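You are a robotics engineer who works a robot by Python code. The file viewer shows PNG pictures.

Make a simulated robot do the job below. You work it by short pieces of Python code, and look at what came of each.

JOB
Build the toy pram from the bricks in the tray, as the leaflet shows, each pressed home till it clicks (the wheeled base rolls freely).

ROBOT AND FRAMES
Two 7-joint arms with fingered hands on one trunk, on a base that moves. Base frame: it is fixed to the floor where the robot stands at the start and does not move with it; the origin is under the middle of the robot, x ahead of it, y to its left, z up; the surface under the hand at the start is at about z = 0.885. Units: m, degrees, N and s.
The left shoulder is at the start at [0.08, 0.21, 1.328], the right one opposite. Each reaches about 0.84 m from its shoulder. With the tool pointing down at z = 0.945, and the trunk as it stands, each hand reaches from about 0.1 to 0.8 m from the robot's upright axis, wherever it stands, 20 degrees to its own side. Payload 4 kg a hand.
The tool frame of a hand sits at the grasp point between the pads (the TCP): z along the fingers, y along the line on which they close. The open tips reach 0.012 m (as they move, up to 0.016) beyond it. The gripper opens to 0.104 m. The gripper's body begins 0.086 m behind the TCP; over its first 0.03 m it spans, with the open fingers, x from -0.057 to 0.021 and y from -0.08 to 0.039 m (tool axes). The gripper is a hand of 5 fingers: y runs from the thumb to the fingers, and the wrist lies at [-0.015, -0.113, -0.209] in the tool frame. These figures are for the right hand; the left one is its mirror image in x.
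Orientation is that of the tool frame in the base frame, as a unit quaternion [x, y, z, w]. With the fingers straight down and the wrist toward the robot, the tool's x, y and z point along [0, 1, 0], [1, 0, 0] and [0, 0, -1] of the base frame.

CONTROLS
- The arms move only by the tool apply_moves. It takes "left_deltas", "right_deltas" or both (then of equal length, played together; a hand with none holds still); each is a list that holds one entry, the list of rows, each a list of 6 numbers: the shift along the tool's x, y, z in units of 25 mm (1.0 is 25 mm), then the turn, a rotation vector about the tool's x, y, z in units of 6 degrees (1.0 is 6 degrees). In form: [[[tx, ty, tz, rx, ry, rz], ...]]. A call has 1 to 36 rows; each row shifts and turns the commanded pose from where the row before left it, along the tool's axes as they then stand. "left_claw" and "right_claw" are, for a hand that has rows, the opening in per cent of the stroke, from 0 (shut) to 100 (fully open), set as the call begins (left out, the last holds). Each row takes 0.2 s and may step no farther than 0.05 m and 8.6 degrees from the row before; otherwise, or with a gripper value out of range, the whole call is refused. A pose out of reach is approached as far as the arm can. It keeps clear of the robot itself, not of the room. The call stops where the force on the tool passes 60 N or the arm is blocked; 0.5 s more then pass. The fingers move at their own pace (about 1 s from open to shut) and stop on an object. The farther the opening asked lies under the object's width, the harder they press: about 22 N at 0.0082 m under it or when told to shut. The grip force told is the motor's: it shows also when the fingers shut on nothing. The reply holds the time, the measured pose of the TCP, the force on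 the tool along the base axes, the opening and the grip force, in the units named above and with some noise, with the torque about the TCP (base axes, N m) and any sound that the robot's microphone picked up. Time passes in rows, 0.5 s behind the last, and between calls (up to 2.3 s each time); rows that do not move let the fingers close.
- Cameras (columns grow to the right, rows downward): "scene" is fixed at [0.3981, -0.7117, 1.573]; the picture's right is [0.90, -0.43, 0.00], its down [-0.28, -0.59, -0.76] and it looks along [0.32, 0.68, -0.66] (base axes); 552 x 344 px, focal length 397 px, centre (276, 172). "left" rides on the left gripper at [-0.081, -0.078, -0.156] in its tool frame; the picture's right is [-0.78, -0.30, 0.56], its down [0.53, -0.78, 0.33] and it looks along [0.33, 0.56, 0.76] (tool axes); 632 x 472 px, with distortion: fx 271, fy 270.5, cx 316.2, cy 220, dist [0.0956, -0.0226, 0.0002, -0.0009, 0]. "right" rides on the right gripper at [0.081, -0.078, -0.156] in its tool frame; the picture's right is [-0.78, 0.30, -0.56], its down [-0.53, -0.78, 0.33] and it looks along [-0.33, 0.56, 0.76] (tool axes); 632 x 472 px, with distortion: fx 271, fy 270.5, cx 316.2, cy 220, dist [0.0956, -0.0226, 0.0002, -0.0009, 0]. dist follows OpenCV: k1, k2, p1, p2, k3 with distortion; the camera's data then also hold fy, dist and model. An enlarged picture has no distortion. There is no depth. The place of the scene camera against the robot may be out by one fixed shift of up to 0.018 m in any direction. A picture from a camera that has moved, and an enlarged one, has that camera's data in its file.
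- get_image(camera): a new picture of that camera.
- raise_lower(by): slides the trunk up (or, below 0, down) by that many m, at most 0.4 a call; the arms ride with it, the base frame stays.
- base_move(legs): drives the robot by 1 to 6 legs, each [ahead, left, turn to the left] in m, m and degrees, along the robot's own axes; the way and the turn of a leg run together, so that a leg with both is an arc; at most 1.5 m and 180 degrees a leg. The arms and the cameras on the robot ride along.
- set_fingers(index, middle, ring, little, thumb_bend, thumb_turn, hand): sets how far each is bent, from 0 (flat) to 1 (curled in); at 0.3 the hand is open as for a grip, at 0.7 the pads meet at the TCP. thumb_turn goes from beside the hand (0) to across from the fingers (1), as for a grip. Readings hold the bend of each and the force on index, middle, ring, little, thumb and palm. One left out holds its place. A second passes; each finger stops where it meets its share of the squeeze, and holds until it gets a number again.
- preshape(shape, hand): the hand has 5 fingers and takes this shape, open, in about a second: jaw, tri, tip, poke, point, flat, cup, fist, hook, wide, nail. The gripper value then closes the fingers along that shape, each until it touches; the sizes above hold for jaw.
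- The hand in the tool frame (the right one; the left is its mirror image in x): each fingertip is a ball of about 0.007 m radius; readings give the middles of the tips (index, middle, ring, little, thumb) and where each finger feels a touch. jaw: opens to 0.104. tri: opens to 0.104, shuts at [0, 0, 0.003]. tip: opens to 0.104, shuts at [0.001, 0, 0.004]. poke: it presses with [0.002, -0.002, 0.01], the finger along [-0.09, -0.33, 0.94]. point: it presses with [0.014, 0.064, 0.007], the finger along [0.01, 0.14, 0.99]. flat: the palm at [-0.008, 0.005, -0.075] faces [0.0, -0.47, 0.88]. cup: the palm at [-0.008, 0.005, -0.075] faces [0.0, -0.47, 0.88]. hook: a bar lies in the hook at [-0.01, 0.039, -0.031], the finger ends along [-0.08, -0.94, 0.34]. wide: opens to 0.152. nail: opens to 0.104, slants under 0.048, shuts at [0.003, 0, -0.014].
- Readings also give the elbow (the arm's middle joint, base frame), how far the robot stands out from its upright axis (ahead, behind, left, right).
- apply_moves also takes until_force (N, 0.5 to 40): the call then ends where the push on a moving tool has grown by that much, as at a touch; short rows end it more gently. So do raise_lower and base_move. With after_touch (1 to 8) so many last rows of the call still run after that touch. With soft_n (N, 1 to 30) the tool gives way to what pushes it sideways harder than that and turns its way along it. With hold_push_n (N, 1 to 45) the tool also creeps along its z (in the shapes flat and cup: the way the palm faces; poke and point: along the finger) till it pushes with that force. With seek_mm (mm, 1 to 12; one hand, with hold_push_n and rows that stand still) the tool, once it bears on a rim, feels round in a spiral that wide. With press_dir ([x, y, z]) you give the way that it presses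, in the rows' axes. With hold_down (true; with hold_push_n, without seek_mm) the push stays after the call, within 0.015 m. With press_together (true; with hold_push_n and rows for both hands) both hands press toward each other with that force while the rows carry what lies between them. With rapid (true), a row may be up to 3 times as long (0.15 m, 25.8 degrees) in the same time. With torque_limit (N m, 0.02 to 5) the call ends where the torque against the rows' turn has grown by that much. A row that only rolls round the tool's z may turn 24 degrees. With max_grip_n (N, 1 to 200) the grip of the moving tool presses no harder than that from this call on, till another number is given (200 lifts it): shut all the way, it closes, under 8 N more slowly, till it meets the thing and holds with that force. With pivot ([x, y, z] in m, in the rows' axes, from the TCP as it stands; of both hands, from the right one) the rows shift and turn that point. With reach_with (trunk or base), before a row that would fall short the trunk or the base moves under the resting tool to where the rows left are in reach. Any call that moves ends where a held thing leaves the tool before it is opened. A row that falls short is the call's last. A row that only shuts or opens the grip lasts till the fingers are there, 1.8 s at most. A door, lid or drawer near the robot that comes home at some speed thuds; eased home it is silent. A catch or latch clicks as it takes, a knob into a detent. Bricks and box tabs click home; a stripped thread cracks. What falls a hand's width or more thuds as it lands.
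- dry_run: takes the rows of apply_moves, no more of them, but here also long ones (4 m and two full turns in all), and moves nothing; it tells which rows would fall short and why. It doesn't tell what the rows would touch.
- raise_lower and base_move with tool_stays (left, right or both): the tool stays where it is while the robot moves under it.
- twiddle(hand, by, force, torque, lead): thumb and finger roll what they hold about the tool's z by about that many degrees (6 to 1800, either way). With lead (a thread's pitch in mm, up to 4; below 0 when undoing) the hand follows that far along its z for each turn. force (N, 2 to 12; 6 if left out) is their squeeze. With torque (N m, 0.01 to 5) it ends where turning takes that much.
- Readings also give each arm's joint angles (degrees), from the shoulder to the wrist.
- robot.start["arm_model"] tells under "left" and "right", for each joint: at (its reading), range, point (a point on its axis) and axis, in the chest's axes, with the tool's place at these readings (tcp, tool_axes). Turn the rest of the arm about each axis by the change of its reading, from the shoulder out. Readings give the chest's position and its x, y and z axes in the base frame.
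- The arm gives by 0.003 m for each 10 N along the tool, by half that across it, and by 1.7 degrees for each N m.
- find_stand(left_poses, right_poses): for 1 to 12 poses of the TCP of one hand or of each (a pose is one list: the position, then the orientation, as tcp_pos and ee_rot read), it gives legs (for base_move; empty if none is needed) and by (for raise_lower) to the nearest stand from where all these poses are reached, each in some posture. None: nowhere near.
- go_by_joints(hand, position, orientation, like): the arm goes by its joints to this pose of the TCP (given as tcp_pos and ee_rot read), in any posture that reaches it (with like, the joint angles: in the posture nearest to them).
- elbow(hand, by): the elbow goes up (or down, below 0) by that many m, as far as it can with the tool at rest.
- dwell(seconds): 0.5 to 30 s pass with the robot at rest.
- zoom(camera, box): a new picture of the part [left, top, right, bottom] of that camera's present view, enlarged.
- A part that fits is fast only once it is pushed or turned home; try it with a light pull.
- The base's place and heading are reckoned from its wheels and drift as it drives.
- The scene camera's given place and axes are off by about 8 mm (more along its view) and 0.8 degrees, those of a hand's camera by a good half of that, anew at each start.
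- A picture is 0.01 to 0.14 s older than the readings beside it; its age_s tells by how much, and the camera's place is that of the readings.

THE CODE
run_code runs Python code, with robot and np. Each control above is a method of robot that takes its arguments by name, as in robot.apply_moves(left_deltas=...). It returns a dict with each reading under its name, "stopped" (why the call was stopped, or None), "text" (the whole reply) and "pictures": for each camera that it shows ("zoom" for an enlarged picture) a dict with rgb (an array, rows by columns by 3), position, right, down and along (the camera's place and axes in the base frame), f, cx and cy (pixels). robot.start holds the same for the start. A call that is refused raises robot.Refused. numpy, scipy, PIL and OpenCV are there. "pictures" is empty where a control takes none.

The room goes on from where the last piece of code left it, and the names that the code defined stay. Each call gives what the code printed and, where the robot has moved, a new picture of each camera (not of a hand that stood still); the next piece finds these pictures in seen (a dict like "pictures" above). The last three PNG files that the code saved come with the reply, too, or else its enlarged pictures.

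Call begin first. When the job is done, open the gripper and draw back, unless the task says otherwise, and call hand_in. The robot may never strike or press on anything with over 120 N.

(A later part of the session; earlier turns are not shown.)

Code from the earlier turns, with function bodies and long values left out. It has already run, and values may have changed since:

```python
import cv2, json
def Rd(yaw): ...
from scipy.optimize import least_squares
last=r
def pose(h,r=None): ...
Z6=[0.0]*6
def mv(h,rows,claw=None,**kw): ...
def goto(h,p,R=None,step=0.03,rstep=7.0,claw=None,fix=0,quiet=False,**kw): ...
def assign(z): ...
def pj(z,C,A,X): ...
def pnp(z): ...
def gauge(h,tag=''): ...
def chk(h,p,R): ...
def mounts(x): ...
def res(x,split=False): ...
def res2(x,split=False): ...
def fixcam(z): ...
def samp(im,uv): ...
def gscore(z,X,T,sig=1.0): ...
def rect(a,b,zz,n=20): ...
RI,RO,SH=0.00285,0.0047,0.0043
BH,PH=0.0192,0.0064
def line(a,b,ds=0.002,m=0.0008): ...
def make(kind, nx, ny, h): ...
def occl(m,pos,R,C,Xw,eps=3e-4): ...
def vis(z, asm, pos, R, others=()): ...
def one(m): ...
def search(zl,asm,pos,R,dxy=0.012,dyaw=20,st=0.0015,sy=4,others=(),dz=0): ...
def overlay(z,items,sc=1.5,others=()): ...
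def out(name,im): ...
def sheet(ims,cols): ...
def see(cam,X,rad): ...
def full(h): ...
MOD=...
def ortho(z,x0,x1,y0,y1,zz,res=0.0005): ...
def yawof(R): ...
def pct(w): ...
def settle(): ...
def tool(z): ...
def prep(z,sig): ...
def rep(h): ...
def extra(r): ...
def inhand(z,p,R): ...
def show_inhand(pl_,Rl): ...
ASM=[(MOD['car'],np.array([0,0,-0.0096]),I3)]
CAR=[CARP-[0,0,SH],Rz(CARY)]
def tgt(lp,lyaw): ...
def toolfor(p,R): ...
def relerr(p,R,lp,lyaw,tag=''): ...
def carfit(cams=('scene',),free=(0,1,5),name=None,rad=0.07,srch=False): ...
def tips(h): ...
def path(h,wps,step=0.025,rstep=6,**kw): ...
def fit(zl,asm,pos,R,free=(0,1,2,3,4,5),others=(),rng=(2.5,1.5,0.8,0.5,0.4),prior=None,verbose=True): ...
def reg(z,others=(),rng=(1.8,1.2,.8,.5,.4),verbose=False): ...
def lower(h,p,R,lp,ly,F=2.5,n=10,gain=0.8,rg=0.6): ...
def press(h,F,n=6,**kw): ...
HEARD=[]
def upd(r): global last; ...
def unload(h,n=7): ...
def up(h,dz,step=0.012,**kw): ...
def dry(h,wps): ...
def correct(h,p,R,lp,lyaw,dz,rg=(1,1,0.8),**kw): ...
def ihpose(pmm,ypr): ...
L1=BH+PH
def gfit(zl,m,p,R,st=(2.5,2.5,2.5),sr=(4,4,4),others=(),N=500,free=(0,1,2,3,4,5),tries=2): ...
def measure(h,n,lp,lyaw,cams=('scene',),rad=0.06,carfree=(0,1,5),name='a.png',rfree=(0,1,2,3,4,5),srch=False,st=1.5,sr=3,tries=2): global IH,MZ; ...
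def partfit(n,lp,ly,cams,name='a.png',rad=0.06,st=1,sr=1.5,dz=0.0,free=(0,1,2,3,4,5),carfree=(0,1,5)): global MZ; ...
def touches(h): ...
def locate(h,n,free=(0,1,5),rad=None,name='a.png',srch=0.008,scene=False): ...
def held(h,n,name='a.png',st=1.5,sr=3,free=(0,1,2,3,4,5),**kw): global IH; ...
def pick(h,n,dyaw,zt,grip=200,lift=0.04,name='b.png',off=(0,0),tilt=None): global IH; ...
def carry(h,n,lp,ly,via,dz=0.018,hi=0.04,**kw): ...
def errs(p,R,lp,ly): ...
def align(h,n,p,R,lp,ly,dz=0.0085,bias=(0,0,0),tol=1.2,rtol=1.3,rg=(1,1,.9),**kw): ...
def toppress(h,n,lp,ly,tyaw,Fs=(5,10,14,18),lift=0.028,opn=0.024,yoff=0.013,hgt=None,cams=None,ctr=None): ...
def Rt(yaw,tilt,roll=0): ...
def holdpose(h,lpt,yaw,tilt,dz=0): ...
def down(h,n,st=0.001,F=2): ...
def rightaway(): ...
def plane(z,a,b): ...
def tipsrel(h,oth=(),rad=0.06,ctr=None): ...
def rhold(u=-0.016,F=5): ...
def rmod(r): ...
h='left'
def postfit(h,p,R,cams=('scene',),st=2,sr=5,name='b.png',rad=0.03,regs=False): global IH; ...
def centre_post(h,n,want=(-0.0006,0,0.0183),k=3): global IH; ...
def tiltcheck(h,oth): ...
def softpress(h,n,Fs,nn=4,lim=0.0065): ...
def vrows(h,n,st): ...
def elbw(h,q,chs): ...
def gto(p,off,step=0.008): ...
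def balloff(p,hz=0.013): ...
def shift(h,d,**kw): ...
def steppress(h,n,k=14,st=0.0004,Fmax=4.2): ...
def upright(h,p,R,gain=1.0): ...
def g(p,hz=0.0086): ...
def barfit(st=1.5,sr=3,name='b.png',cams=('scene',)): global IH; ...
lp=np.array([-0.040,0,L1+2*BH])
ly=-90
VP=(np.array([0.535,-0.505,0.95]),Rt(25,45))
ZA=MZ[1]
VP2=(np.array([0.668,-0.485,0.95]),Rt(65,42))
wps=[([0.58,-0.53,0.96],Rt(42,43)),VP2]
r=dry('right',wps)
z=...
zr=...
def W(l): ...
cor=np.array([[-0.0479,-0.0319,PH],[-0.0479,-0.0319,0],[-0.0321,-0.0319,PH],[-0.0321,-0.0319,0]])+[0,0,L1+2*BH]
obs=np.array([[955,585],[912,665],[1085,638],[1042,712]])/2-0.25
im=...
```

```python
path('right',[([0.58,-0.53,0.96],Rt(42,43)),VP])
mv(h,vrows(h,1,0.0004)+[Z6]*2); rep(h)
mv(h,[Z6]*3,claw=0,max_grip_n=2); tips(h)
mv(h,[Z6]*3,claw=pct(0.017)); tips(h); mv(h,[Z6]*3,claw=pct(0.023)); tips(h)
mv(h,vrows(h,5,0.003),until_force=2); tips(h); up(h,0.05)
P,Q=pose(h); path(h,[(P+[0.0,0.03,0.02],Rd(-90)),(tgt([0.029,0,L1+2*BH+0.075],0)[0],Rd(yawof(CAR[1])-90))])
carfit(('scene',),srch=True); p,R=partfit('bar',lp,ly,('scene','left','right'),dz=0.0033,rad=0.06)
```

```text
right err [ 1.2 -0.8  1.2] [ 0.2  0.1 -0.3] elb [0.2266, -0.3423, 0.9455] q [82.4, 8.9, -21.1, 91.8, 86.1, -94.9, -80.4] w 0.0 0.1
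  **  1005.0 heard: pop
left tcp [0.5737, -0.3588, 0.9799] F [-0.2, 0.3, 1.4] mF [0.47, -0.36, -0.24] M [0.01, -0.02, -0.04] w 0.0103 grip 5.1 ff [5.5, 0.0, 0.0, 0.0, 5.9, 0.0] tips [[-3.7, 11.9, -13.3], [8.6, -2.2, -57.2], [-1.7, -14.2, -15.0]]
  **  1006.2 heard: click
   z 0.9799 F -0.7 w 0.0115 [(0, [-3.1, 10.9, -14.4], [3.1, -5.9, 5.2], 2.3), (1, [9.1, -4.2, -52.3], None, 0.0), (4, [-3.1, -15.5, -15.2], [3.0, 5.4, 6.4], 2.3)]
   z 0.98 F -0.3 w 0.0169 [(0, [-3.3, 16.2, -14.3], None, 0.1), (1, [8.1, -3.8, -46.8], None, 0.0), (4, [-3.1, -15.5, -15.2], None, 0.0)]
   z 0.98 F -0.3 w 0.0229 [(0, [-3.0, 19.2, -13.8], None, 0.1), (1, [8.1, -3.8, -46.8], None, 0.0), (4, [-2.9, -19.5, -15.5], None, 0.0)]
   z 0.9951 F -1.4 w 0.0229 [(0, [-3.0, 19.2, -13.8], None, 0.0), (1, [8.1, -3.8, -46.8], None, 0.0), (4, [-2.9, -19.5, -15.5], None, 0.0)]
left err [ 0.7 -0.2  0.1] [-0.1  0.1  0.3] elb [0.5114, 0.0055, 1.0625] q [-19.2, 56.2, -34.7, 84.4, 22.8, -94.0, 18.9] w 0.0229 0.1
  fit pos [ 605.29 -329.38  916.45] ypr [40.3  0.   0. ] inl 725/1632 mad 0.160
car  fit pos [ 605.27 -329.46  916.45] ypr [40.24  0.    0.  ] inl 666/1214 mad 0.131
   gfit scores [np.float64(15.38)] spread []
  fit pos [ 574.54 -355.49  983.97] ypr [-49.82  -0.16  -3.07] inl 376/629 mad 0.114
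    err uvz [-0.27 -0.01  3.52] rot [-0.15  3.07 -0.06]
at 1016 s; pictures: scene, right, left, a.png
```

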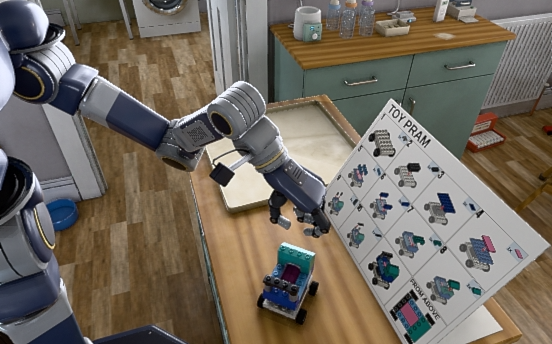

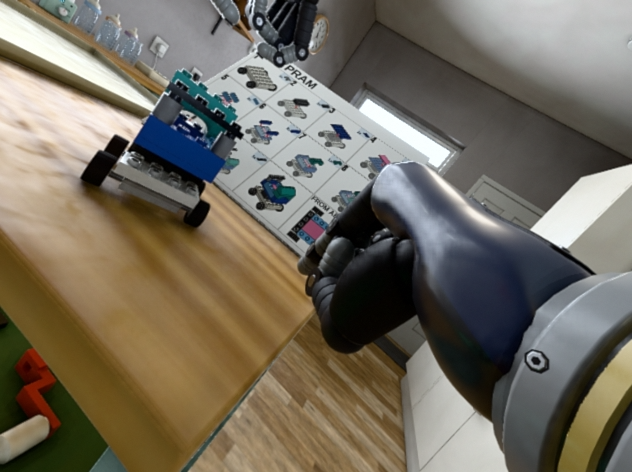

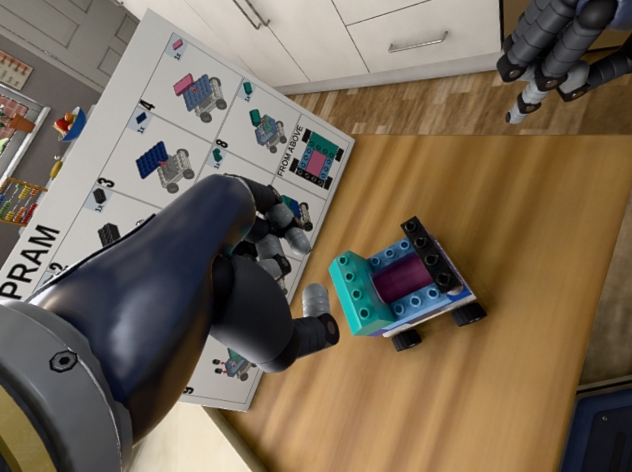

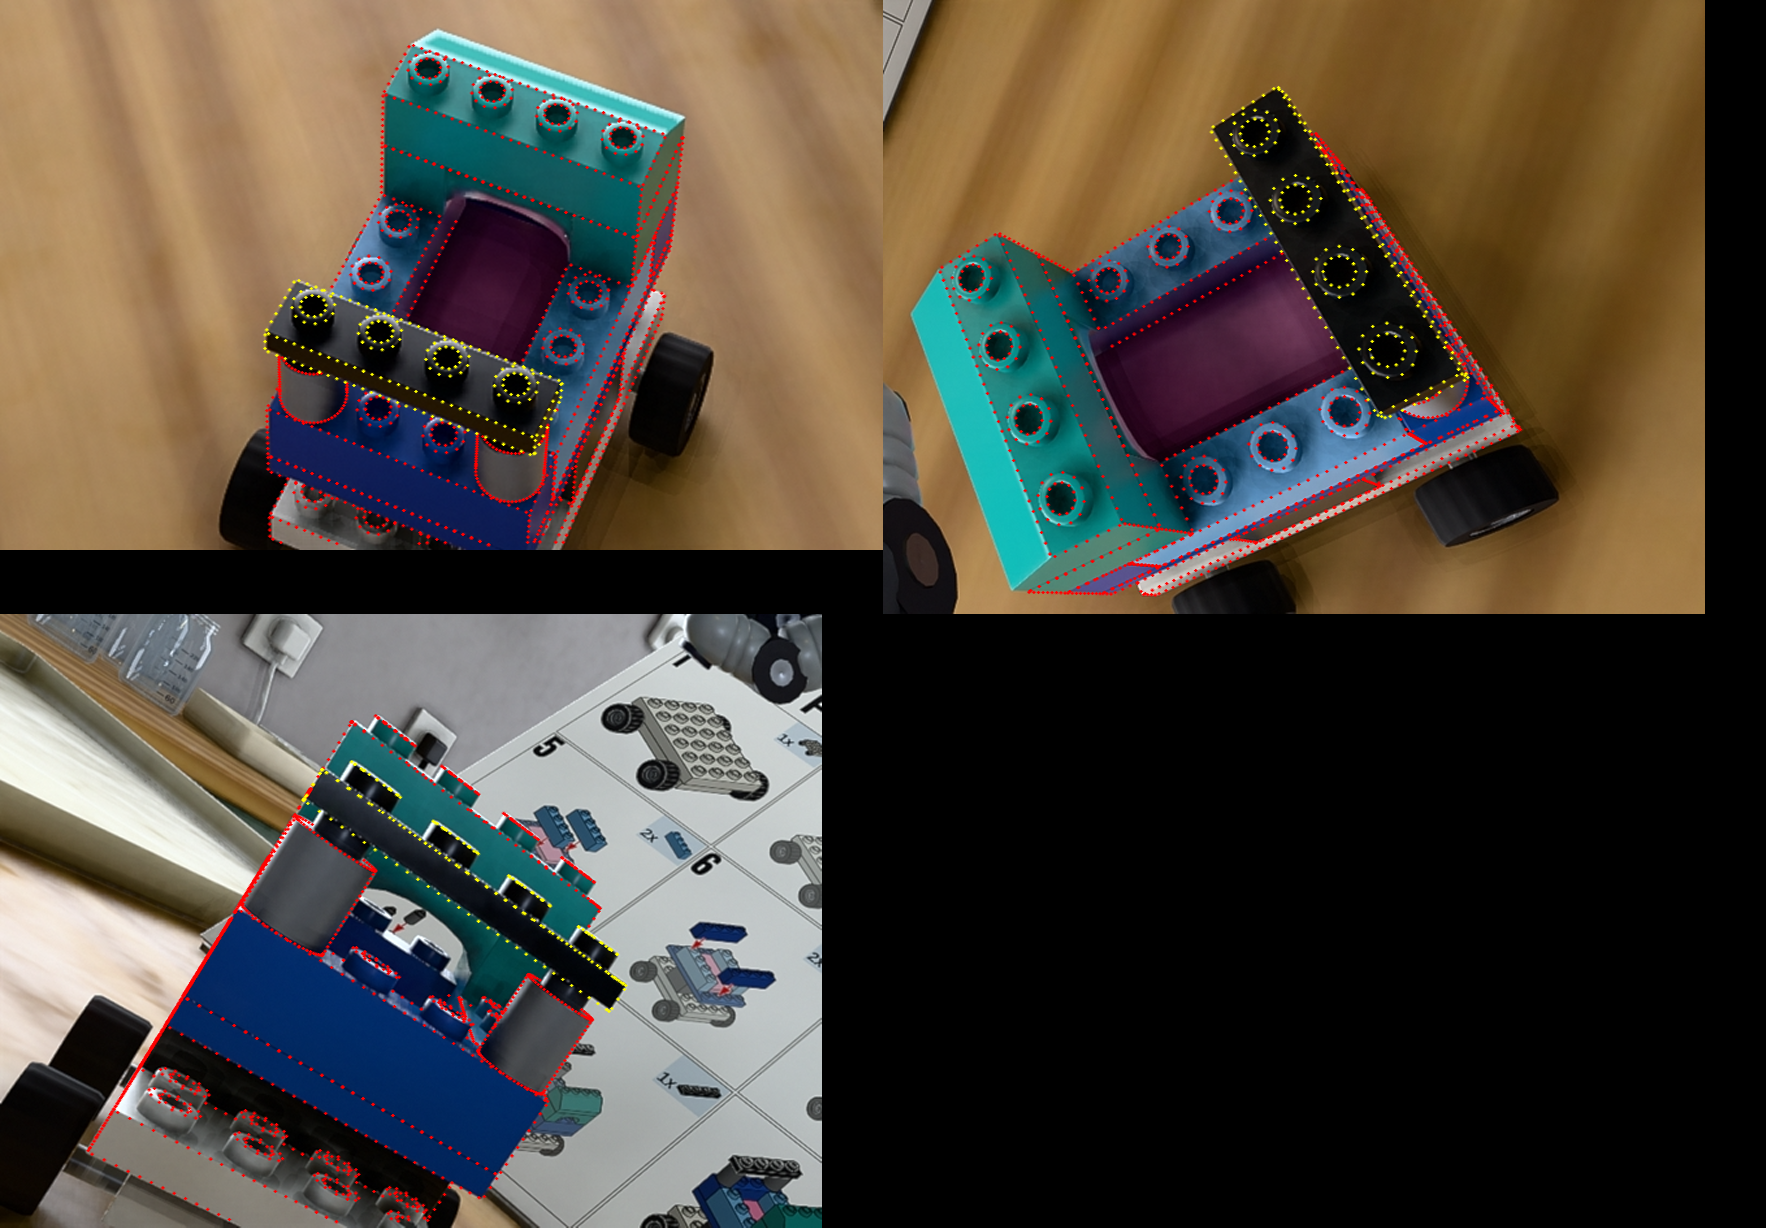

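```python
upd(robot.preshape(shape='tri',hand='left')); mv(h,[Z6]*3,claw=pct(0.078),max_grip_n=200)
Qg=Rd(yawof(CAR[1])-90); Pg=tgt([0.029,0,L1+2*BH+0.014],0)[0]
oth=[(MOD['bar'],p,R)]
goto(h,Pg+[0,0,0.03],Qg,step=0.012,until_force=3,quiet=True); z2,U=tipsrel(h,oth)
off=pose(h)[0]-tool(z2)[0]; goto(h,Pg+off,Qg,step=0.008,until_force=3,quiet=True); z2,U=tipsrel(h,oth)
vm=((U[0,1]+U[1,1])/2+U[4,1])/2; print(vm)
if abs(vm)>0.6: shift(h,CAR[1]@[0,-vm/1000,0]); z2,U=tipsrel(h,oth)
mv(h,[Z6]*8,claw=0,max_grip_n=6); rep(h)
press(h,2,n=4,hold_down=True); touches(h)
carfit(('scene',)); p,R=partfit('bar',lp,ly,('scene','left','right'),dz=0.0033,rad=0.06)
```

```text
fit pos [ 606.05 -330.14  916.14] ypr [40.04  0.08 -0.05] inl 679/1207 mad 0.138
  tips uvz cam [[18.3, -45.0, 103.1], [36.0, -44.6, 103.6], [28.0, 47.9, 104.9]] kin [[18.3, -46.6, 102.3], [36.0, -46.1, 102.7], [28.4, 46.4, 103.9]]
  fit pos [ 605.66 -329.38  916.34] ypr [40.06  0.11 -0.05] inl 686/1210 mad 0.145
  tips uvz cam [[20.6, -46.8, 74.1], [38.3, -46.2, 74.5], [29.5, 46.3, 76.0]] kin [[21.1, -48.1, 75.2], [38.8, -47.5, 75.6], [30.3, 45.0, 77.0]]
-0.10319001077789025
left tcp [0.6294, -0.3117, 0.9958] F [0.5, -0.6, 1.5] mF [0.0, -0.24, 0.02] M [0.01, 0.0, -0.02] w 0.0602 grip 5.9 ff [2.8, 3.0, 0.1, 0.0, 5.4, 0.0] tips [[-9.6, 36.9, 3.6], [9.3, 35.5, 4.1], [-0.1, -39.1, 2.5]]
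left tcp [0.629, -0.312, 0.9954] F [0.6, -0.4, 2.4] mF [0.6, -0.51, 2.05] M [0.02, -0.01, 0.0] w 0.0602 grip 5.5 ff [2.9, 2.9, 0.1, 0.0, 5.5, 0.0] tips [[-9.6, 36.9, 3.6], [9.3, 35.5, 4.1], [-0.1, -39.1, 2.5]]
   touches uvz [[20.9, -33.2, 75.0], [39.2, -32.6, 74.9], None, None, [29.0, 31.1, 75.9]]
  fit pos [ 604.78 -329.74  916.45] ypr [40.34  0.    0.  ] inl 650/1622 mad 0.166
car  fit pos [ 604.63 -329.92  916.45] ypr [40.31  0.    0.  ] inl 631/1212 mad 0.140
   gfit scores [np.float64(14.05)] spread []
  fit pos [ 573.79 -355.98  983.96] ypr [-49.88  -0.18  -4.37] inl 297/601 mad 0.112
    err uvz [-0.38  0.08  3.51] rot [-0.17  4.38 -0.2 ]
at 1026 s; pictures: scene, left, a.png
```

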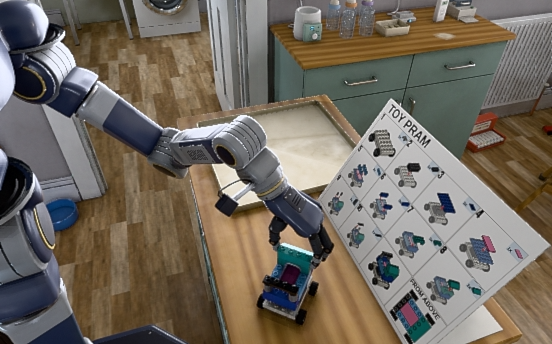

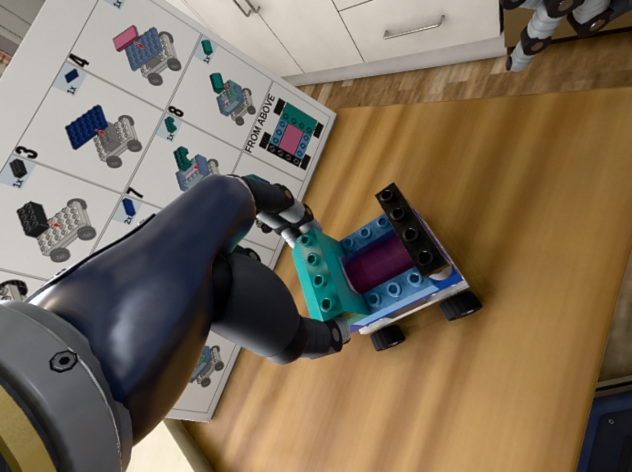

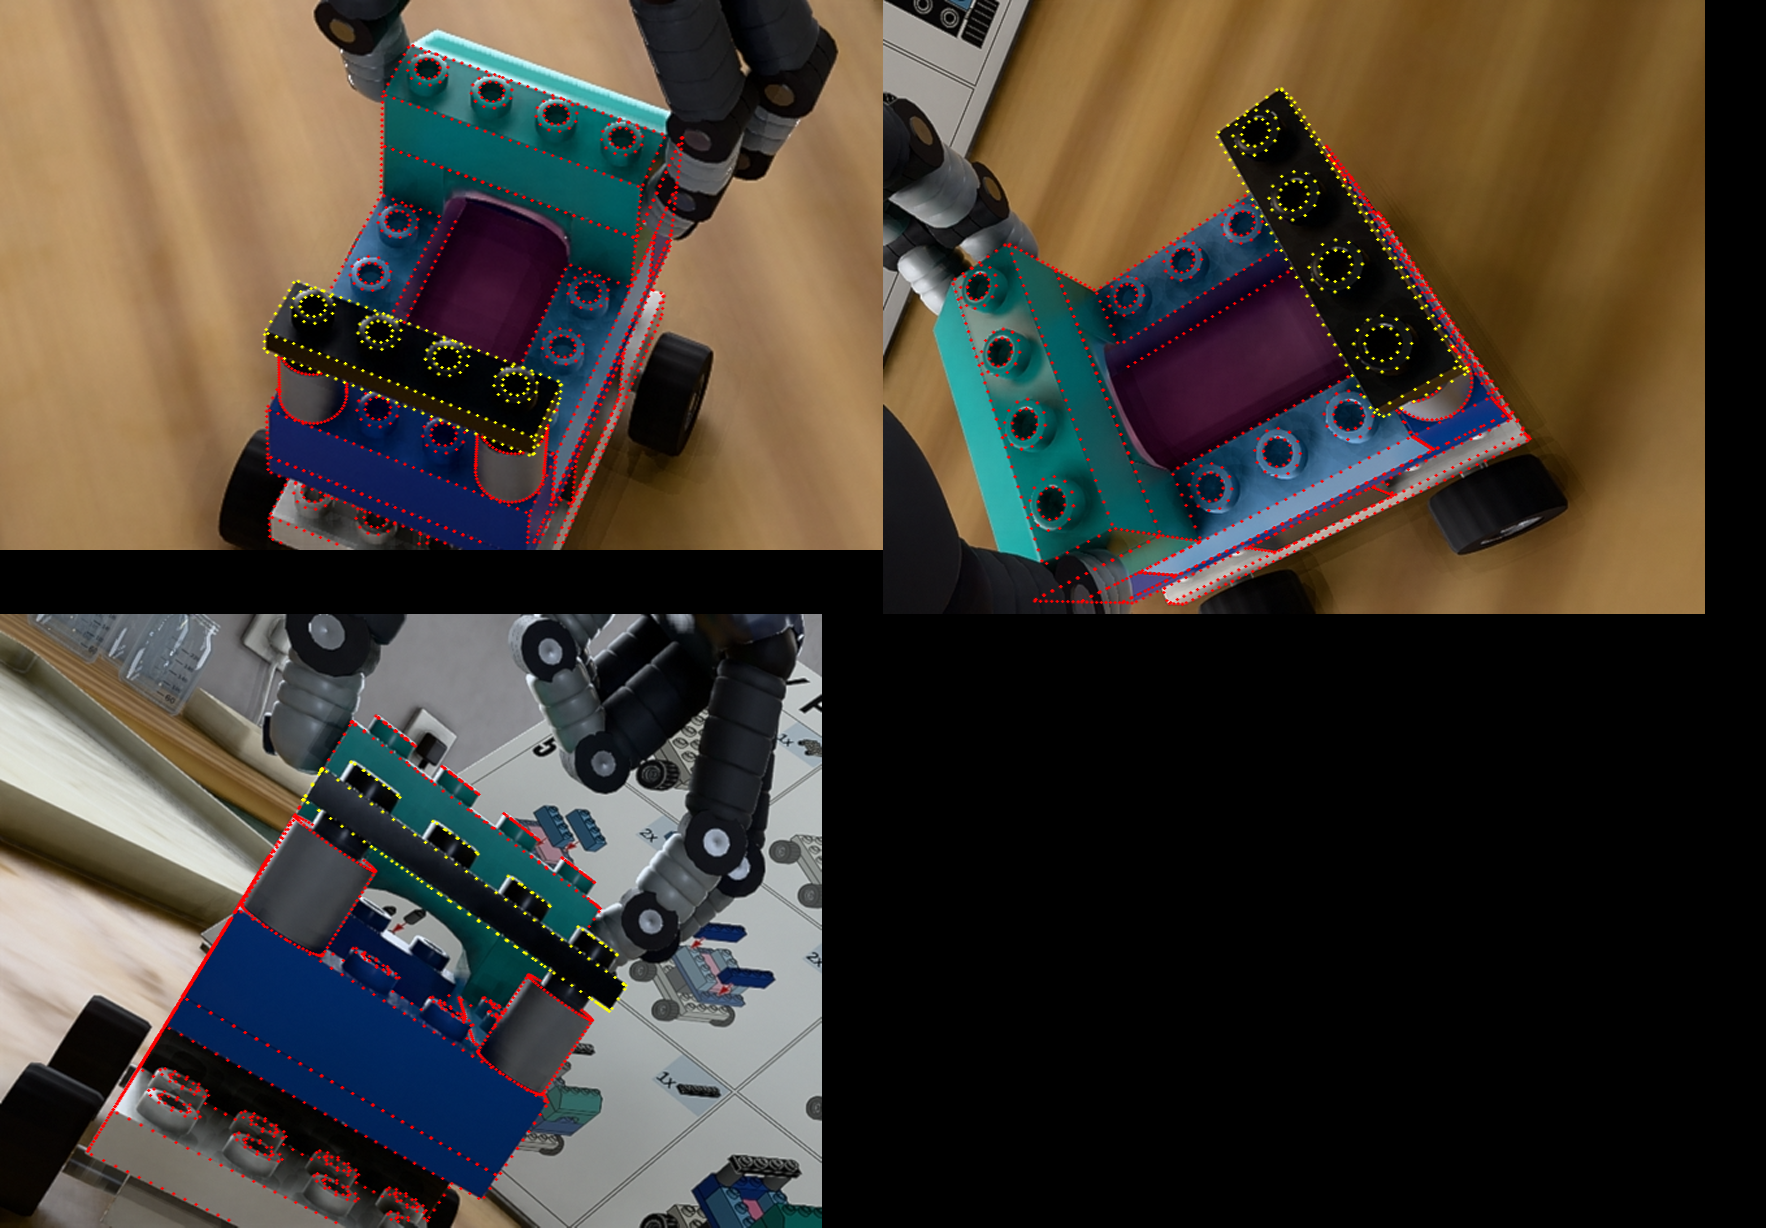

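```python
path('right',[([0.49,-0.51,1.01],Rt(25,30))])
upd(robot.preshape(shape='tri',hand='right')); mv('right',[Z6]*4,claw=pct(0.02)); mv('right',[Z6]*3,claw=pct(0.011)); tips('right')
Qp=Rt(yawof(CAR[1]),22); top=tgt(lp+[-0.002,0,0],ly)[0]+[0,0,PH+SH+0.0034]
Pp=top+[0,0,0.0075]-Qp@[-0.0009,0.0118,0.0043]
wps=[([0.52,-0.42,1.05],Qp),(Pp+[0,0,0.025],Qp)]
r=dry('right',wps); path('right',wps)
oth=[(MOD['bar'],p,R)]
def aim(U,dz):
    c=(U[0]+U[1])/2; d=np.array([-42,0,85.6+dz])-c; print('   aim',d.round(1)); shift('right',CAR[1]@d/1000,until_force=2)
z2,U=tipsrel('right',oth); aim(U,9); z2,U=tipsrel('right',oth); aim(U,3.5); z2,U=tipsrel('right',oth)
zl_=see('left',top,0.04); out('b.png',sheet([overlay(z2,[(ASM,*CAR),(one(MOD['bar']),p,R)],1.2),overlay(zl_,[],1.2)],2)); rep('left')
```

```text
right err [-2.3  0.6 -1.9] [-0.2 -0.1 -0.3] elb [0.2239, -0.3812, 0.9544] q [84.7, 16.5, -19.7, 107.7, 79.3, -106.0, -60.5] w 0.0 0.0
   z 1.0078 F -0.4 w 0.0106 [(0, [9.6, 12.5, 3.6], None, 0.0), (1, [-9.1, 12.8, 4.0], None, 0.0), (4, [0.8, -12.9, 2.6], None, 0.0)]
5 every row is in reach
right fingertips at the last pose, as now bent (base frame): [[0.567, -0.349, 1.028], [0.579, -0.363, 1.028], [0.558, -0.401, 1.075], [0.563, -0.411, 1.08], [0.554, -0.372, 1.019]]
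right err [ 0.5 -0.4  1.3] [-0.2 -0.2  0.4] elb [0.2494, -0.4013, 0.9581] q [65.3, 20.1, -35.4, 117.9, 69.7, -97.3, -43.6] w 0.0105 0.1
  fit pos [ 605.26 -330.64  916.57] ypr [40.25  0.1   0.08] inl 635/1231 mad 0.135
  tips uvz cam [[-42.3, 11.3, 111.1], [-40.8, -7.0, 111.7], [-66.4, 1.9, 103.0]] kin [[-42.5, 9.5, 112.2], [-41.1, -8.8, 112.7], [-66.7, 0.1, 104.1]]
   aim [ -0.5  -2.2 -16.8]
  fit pos [ 605.8  -330.59  916.52] ypr [40.25  0.07  0.1 ] inl 603/1237 mad 0.142
  tips uvz cam [[-42.1, 8.9, 94.0], [-40.6, -9.3, 94.5], [-66.2, -0.5, 85.9]] kin [[-42.4, 6.6, 93.9], [-40.9, -11.7, 94.4], [-66.6, -2.8, 85.8]]
   aim [-0.7  0.2 -5.2]
  fit pos [ 604.75 -330.46  916.48] ypr [40.2   0.08  0.14] inl 578/1251 mad 0.128
  tips uvz cam [[-43.2, 9.6, 88.1], [-41.7, -8.7, 88.6], [-67.4, 0.1, 80.0]] kin [[-44.2, 8.4, 88.6], [-42.7, -9.9, 89.1], [-68.3, -1.0, 80.5]]
left tcp [0.6286, -0.3114, 0.9943] F [0.8, -0.9, 2.2] mF [-0.11, 0.0, 2.08] M [0.0, 0.02, 0.0] w 0.0608 grip 5.8 ff [2.7, 3.0, 0.0, 0.1, 5.5, 0.1] tips [[-9.4, 35.6, 4.2], [9.3, 35.5, 4.1], [0.0, -38.7, 3.5]]
at 1037 s; pictures: scene, right, b.png
```

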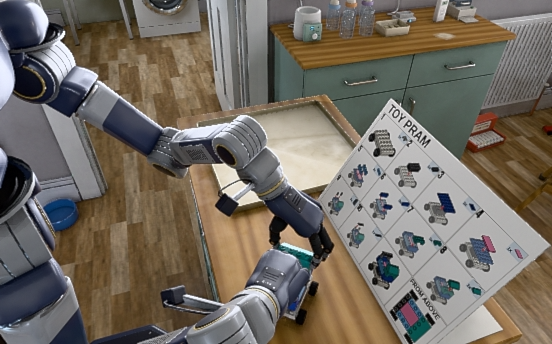

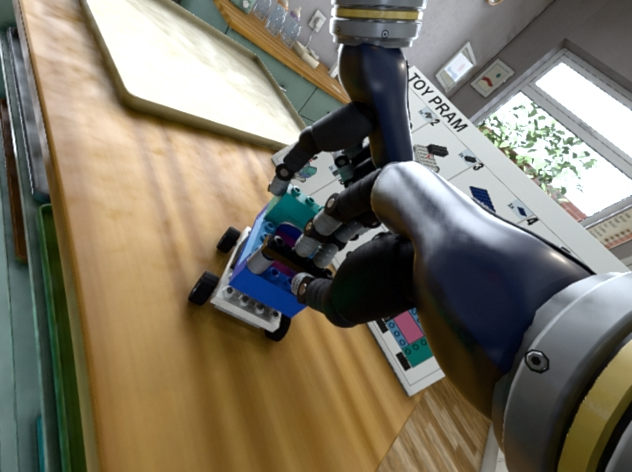

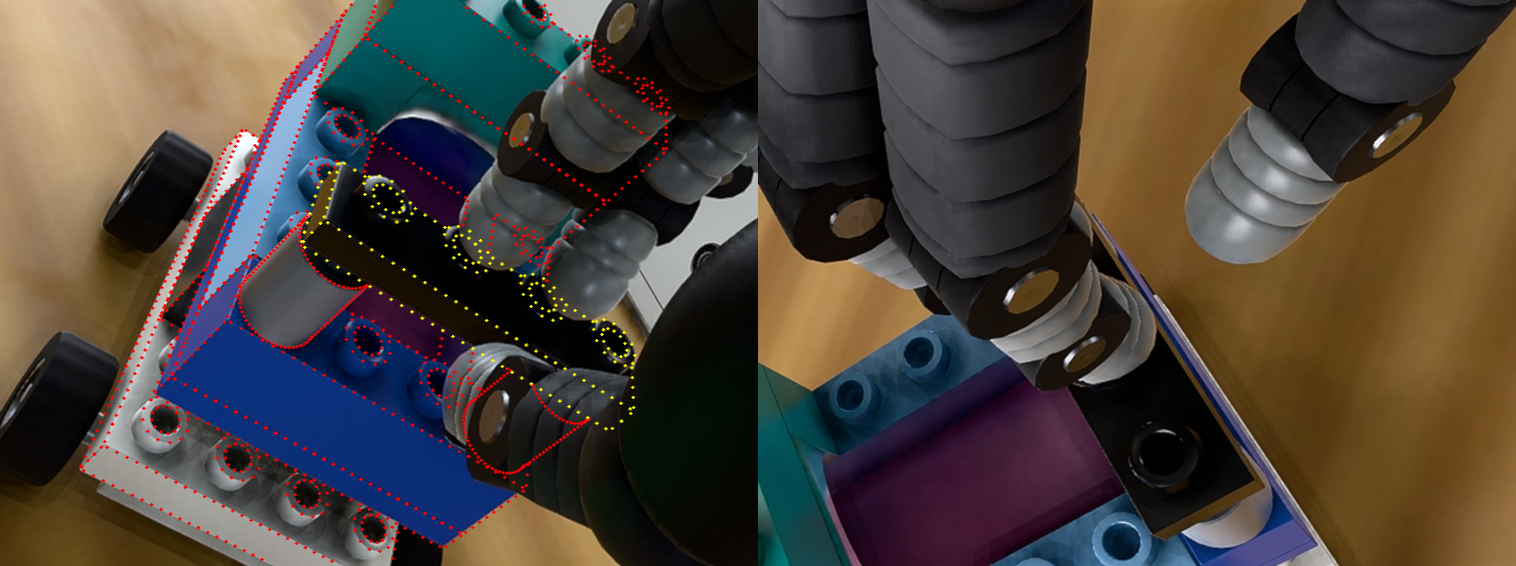

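```python
shift('right',CAR[1]@[0.001,-0.0003,0]); down('right',6,F=1.5); touches('right')
c=press('right',3.5,n=5); touches('right')
z2,U=tipsrel('right',oth); out('b.png',overlay(z2,[(ASM,*CAR),(one(MOD['bar']),p,R)],1.5)); rep('left')
```

```text
STOPPED stopped in row 5 (right hand): the force on the tool changed by as much as was asked; the commanded pose now lies on the row's line, as far along as the tool got
   touches uvz []
right tcp [0.5634, -0.3661, 1.0005] F [0.0, 0.9, 2.8] mF [0.47, 0.0, 2.36] M [0.01, -0.04, 0.0] w 0.012 grip 0.0 ff [0.5, 2.5, 0.0, 0.1, 0.1, 0.1] tips [[9.2, 11.4, 3.9], [-9.3, 12.7, 2.7], [0.0, -14.1, 2.3]]
   touches uvz [[-39.7, 9.3, 76.9], [-39.7, -7.5, 77.6], None, None, None]
  fit pos [ 604.96 -330.44  916.39] ypr [40.21  0.05  0.17] inl 595/1250 mad 0.125
  tips uvz cam [[-41.7, 9.5, 85.0], [-39.7, -8.3, 85.9], [-65.8, 0.0, 76.9]] kin [[-42.8, 8.4, 84.9], [-40.9, -9.3, 85.8], [-67.0, -1.0, 76.8]]
left tcp [0.6285, -0.3115, 0.9943] F [-0.1, -1.3, 1.2] mF [-0.27, -0.75, 1.92] M [0.02, 0.01, 0.02] w 0.0608 grip 5.9 ff [2.7, 3.1, 0.0, 0.1, 5.4, 0.1] tips [[-9.4, 35.6, 4.2], [9.3, 35.5, 4.1], [-0.2, -37.6, 2.6]]
at 1041 s; pictures: scene, right, b.png
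```

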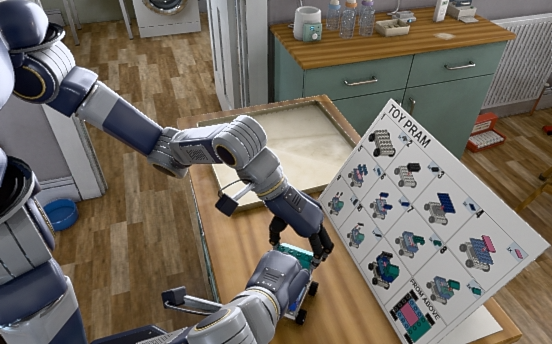

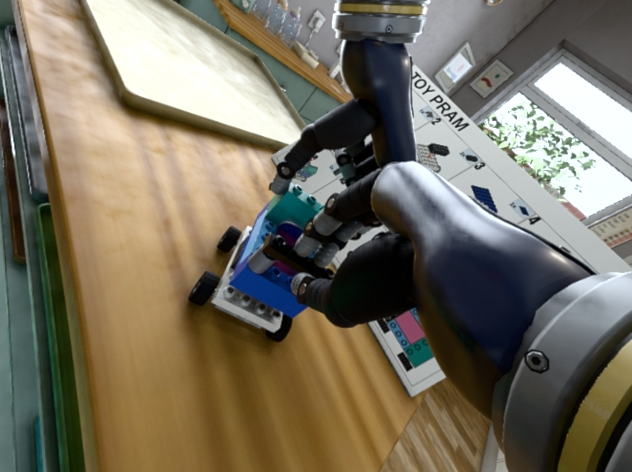

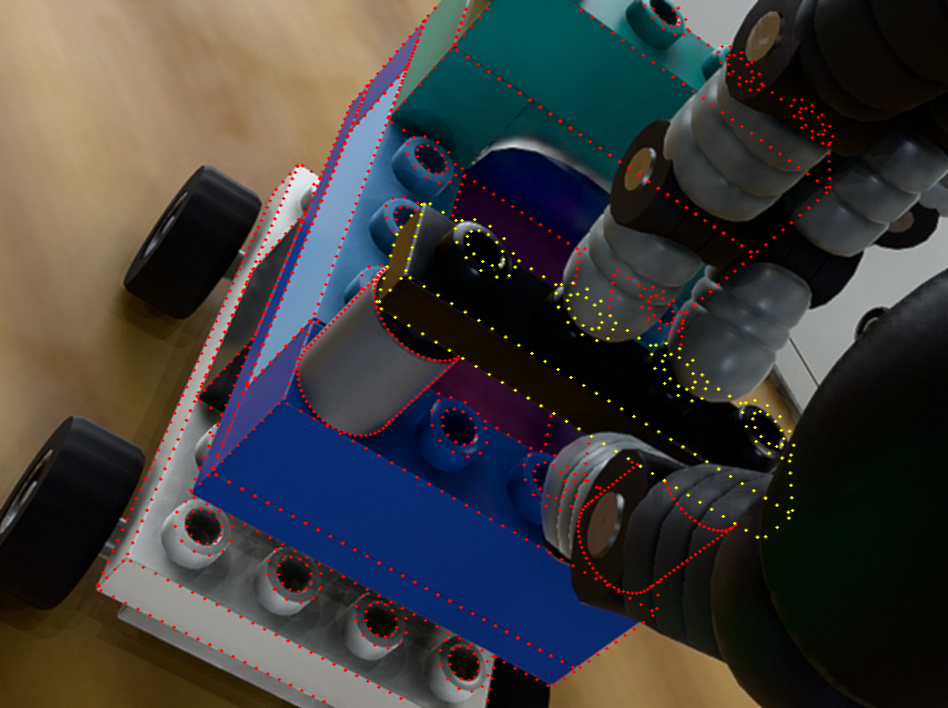

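```python
n0=len(HEARD); z0=pose('right')[0][2]
for F in (6,8,10,12):
    c=press('right',F,n=6); touches('right'); d=z0-pose('right')[0][2]; print('   drop',round(d*1000,1),'left F',last['left_ft_force'])
    if len(HEARD)>n0 or d>0.006: break
print(HEARD[n0:])
z=see('right',tgt(lp,ly)[0],0.04); z2=see('left',tgt(lp,ly)[0],0.04); gm=lambda z:cv2.resize((np.clip((z['rgb']/255.)**0.65,0,1)*255).astype(np.uint8),None,fx=1.3,fy=1.3)
out('b.png',sheet([gm(z),gm(z2)],2))
```

```text
right tcp [0.5645, -0.3652, 0.9988] F [0.0, -0.9, 6.4] mF [0.65, 0.25, 4.3] M [0.02, -0.05, -0.01] w 0.011 grip 0.1 ff [0.0, 5.8, 0.0, 0.1, 0.1, 0.0] tips [[9.2, 11.4, 3.9], [-8.6, 11.9, 3.9], [0.0, -14.1, 2.3]]
   touches uvz [None, [-40.5, -5.9, 75.9], None, None, None]
   drop 1.9 left F [0.1, -1.1, 1.5]
  **  1044.0 heard: click
>> heard: click
right tcp [0.5631, -0.3656, 0.9983] F [0.9, -1.1, 9.3] mF [-0.16, -0.16, 6.65] M [0.01, -0.15, -0.04] w 0.011 grip 0.1 ff [0.0, 9.2, 0.0, 0.0, 0.0, 0.0] tips [[9.0, 12.5, 4.1], [-8.0, 12.4, 4.1], [0.0, -14.1, 2.3]]
   touches uvz [None, [-39.4, -7.6, 75.7], None, None, None]
   drop 2.4 left F [0.9, -0.7, 1.4]
[(1044.0, 'heard: click')]
at 1044 s; pictures: scene, right, b.png
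```

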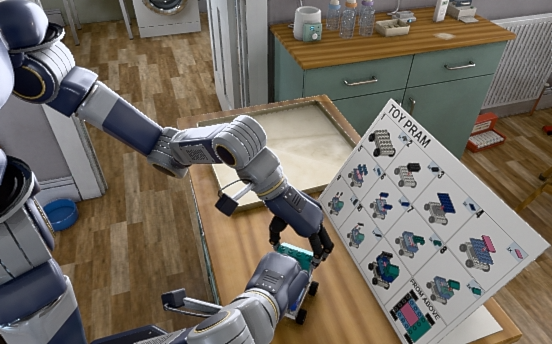

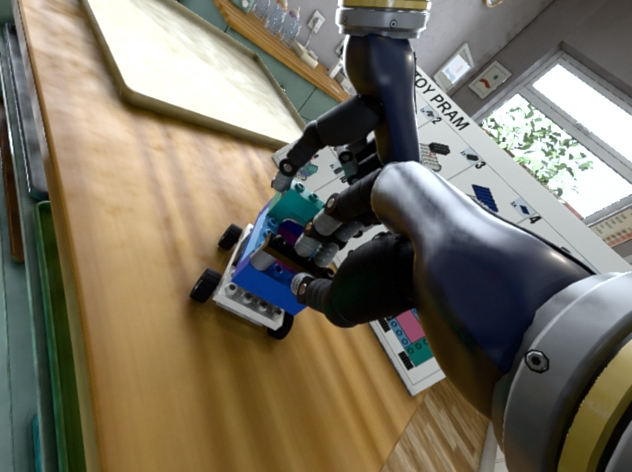

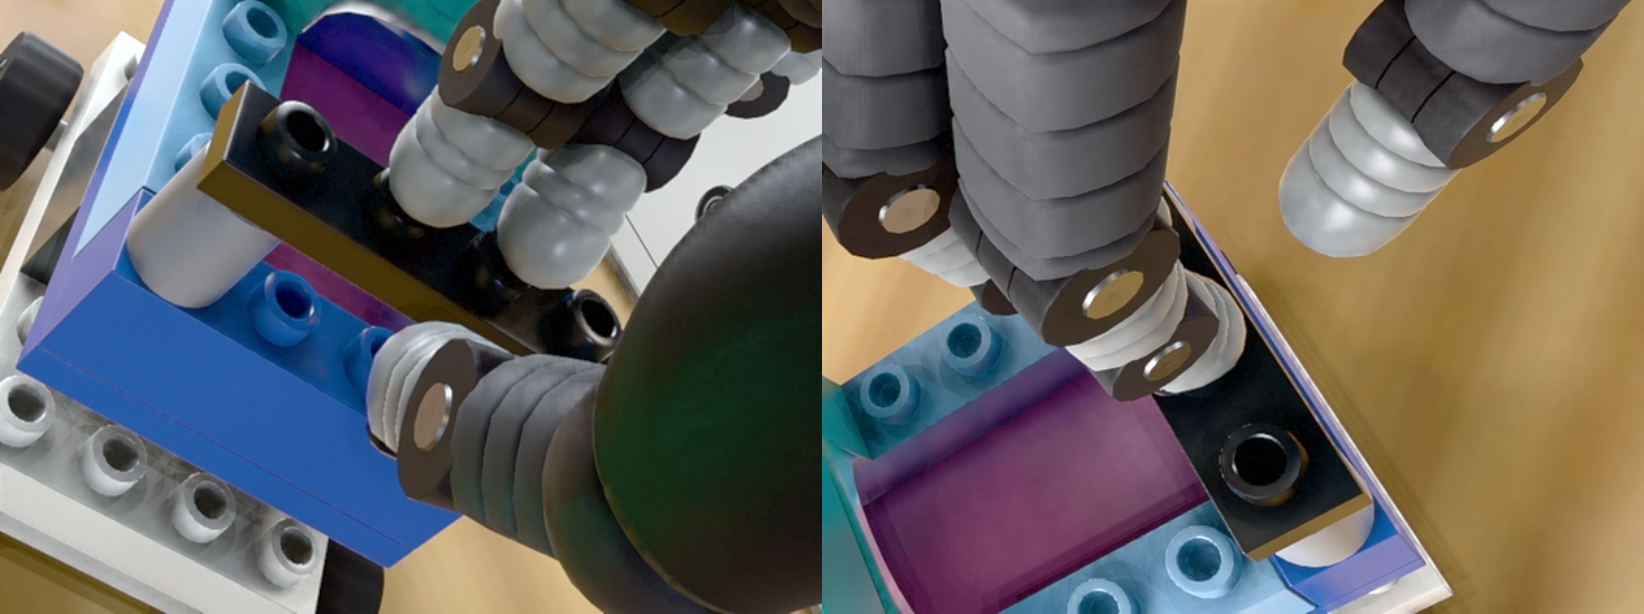

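```python
n0=len(HEARD)
for F in (11,14):
    c=press('right',F,n=7); touches('right'); d=z0-pose('right')[0][2]; print('   drop',round(d*1000,1),'left F',last['left_ft_force'])
print(HEARD[n0:])
z=see('right',tgt(lp,ly)[0],0.04); z2=see('left',tgt(lp,ly)[0],0.04); out('b.png',sheet([gm(z),gm(z2)],2))
```

```text
right tcp [0.5633, -0.3653, 0.9979] F [0.0, -0.3, 10.9] mF [0.09, -0.44, 10.12] M [0.07, -0.14, -0.02] w 0.0111 grip 0.1 ff [0.1, 11.0, 0.1, 0.0, 0.0, 0.1] tips [[9.0, 12.5, 4.1], [-8.0, 12.4, 4.1], [0.0, -14.1, 2.3]]
   touches uvz [None, [-41.0, -6.9, 75.1], None, None, None]
   drop 2.8 left F [0.5, -1.4, 1.7]
right tcp [0.5631, -0.3655, 0.9978] F [1.6, -1.4, 14.7] mF [0.25, -0.38, 13.64] M [0.08, -0.28, -0.04] w 0.0109 grip 0.1 ff [0.0, 15.3, 0.0, 0.0, 0.0, 0.0] tips [[9.4, 12.6, 4.4], [-8.0, 12.4, 4.1], [0.0, -14.1, 2.3]]
   touches uvz [None, [-39.5, -6.9, 74.4], None, None, None]
   drop 2.9 left F [0.5, -1.1, 2.2]
[]
at 1047 s; pictures: scene, b.png
```

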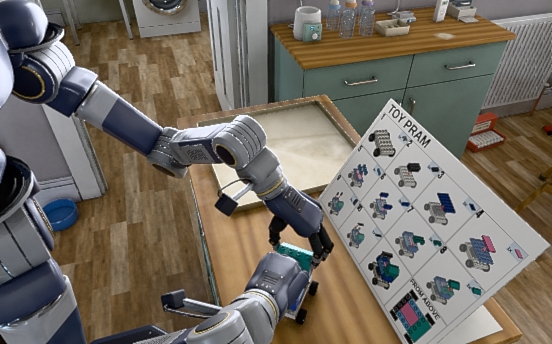

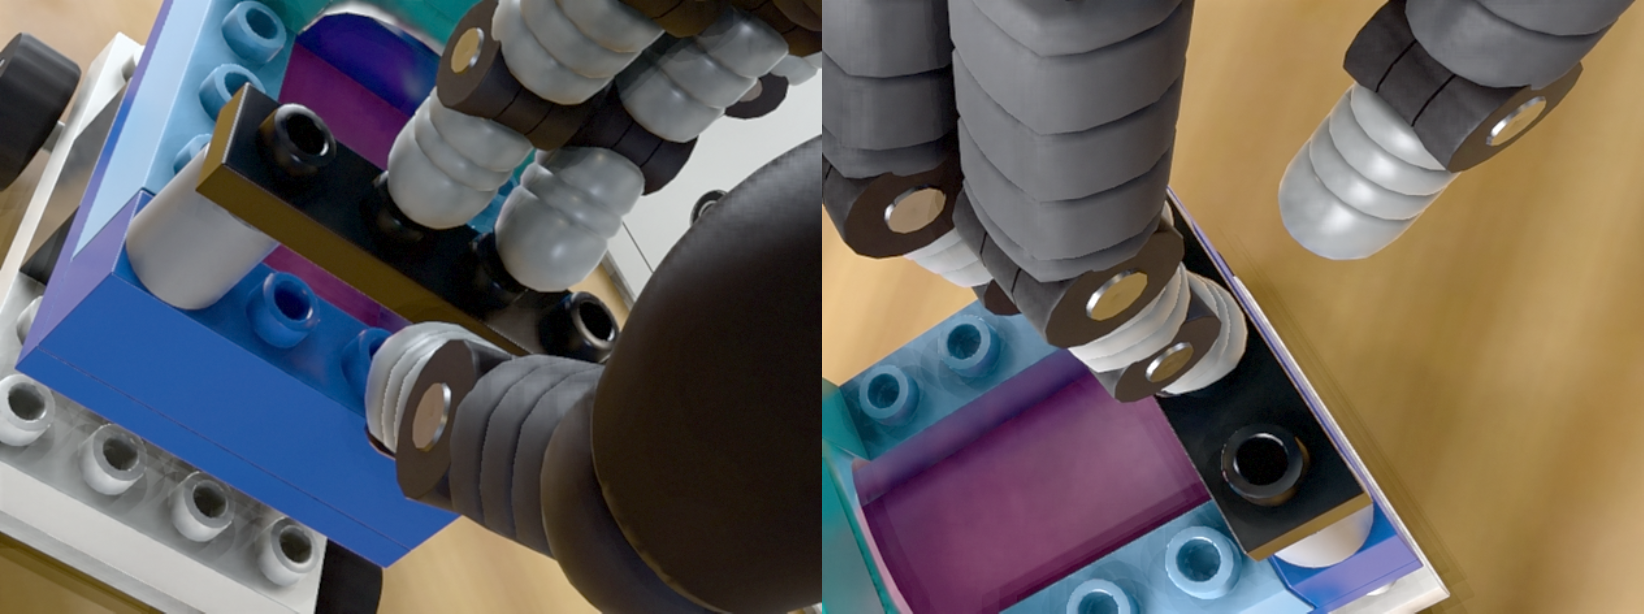

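```python
n0=len(HEARD)
mv('right',vrows('right',4,0.003)+vrows('right',3,0.01)); rep('right')
path('right',[([0.52,-0.42,1.05],pose('right')[1]),([0.49,-0.51,1.01],Rt(25,30))])
upd(robot.preshape(shape='poke',hand='right')); path('right',[VP])
print(HEARD[n0:])
p,R=partfit('bar',lp,ly,('scene','left','right'),rad=0.06)
z=see('right',tgt(lp-[0,0,0.006],ly)[0],0.036); out('b.png',cv2.resize((np.clip((z['rgb']/255.)**0.6,0,1)*255).astype(np.uint8),None,fx=2,fy=2,interpolation=cv2.INTER_CUBIC))
```

```text
right tcp [0.5635, -0.3655, 1.0346] F [0.3, 0.3, -0.8] mF None M [0.02, -0.02, 0.01] w 0.0109 grip 0.0 ff [0.0, 0.1, 0.1, 0.0, 0.0, 0.1] tips [[9.4, 12.6, 4.4], [-8.0, 12.4, 4.1], [0.0, -14.1, 2.3]]
right err [ 0.1  0.2 -1.9] [0.3 0.1 0.1] elb [0.2263, -0.3833, 0.9542] q [82.6, 16.9, -17.8, 106.9, 79.1, -106.5, -60.4] w 0.0109 0.1
right err [ 0.8 -0.3 -0.5] [ 0.3 -0.  -0.5] elb [0.2279, -0.3374, 0.9487] q [79.1, 8.5, -17.3, 91.9, 85.5, -95.3, -80.4] w 0.0001 0.1
[]
car  fit pos [ 604.86 -329.5   916.45] ypr [40.56  0.    0.  ] inl 602/1161 mad 0.138
   gfit scores [np.float64(15.59)] spread []
  fit pos [ 573.9  -355.99  979.57] ypr [-49.47   0.12  -3.67] inl 346/654 mad 0.134
    err uvz [-0.75  0.01 -0.88] rot [ 0.13  3.67 -0.03]
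at 1054 s; pictures: scene, right, a.png, b.png
```

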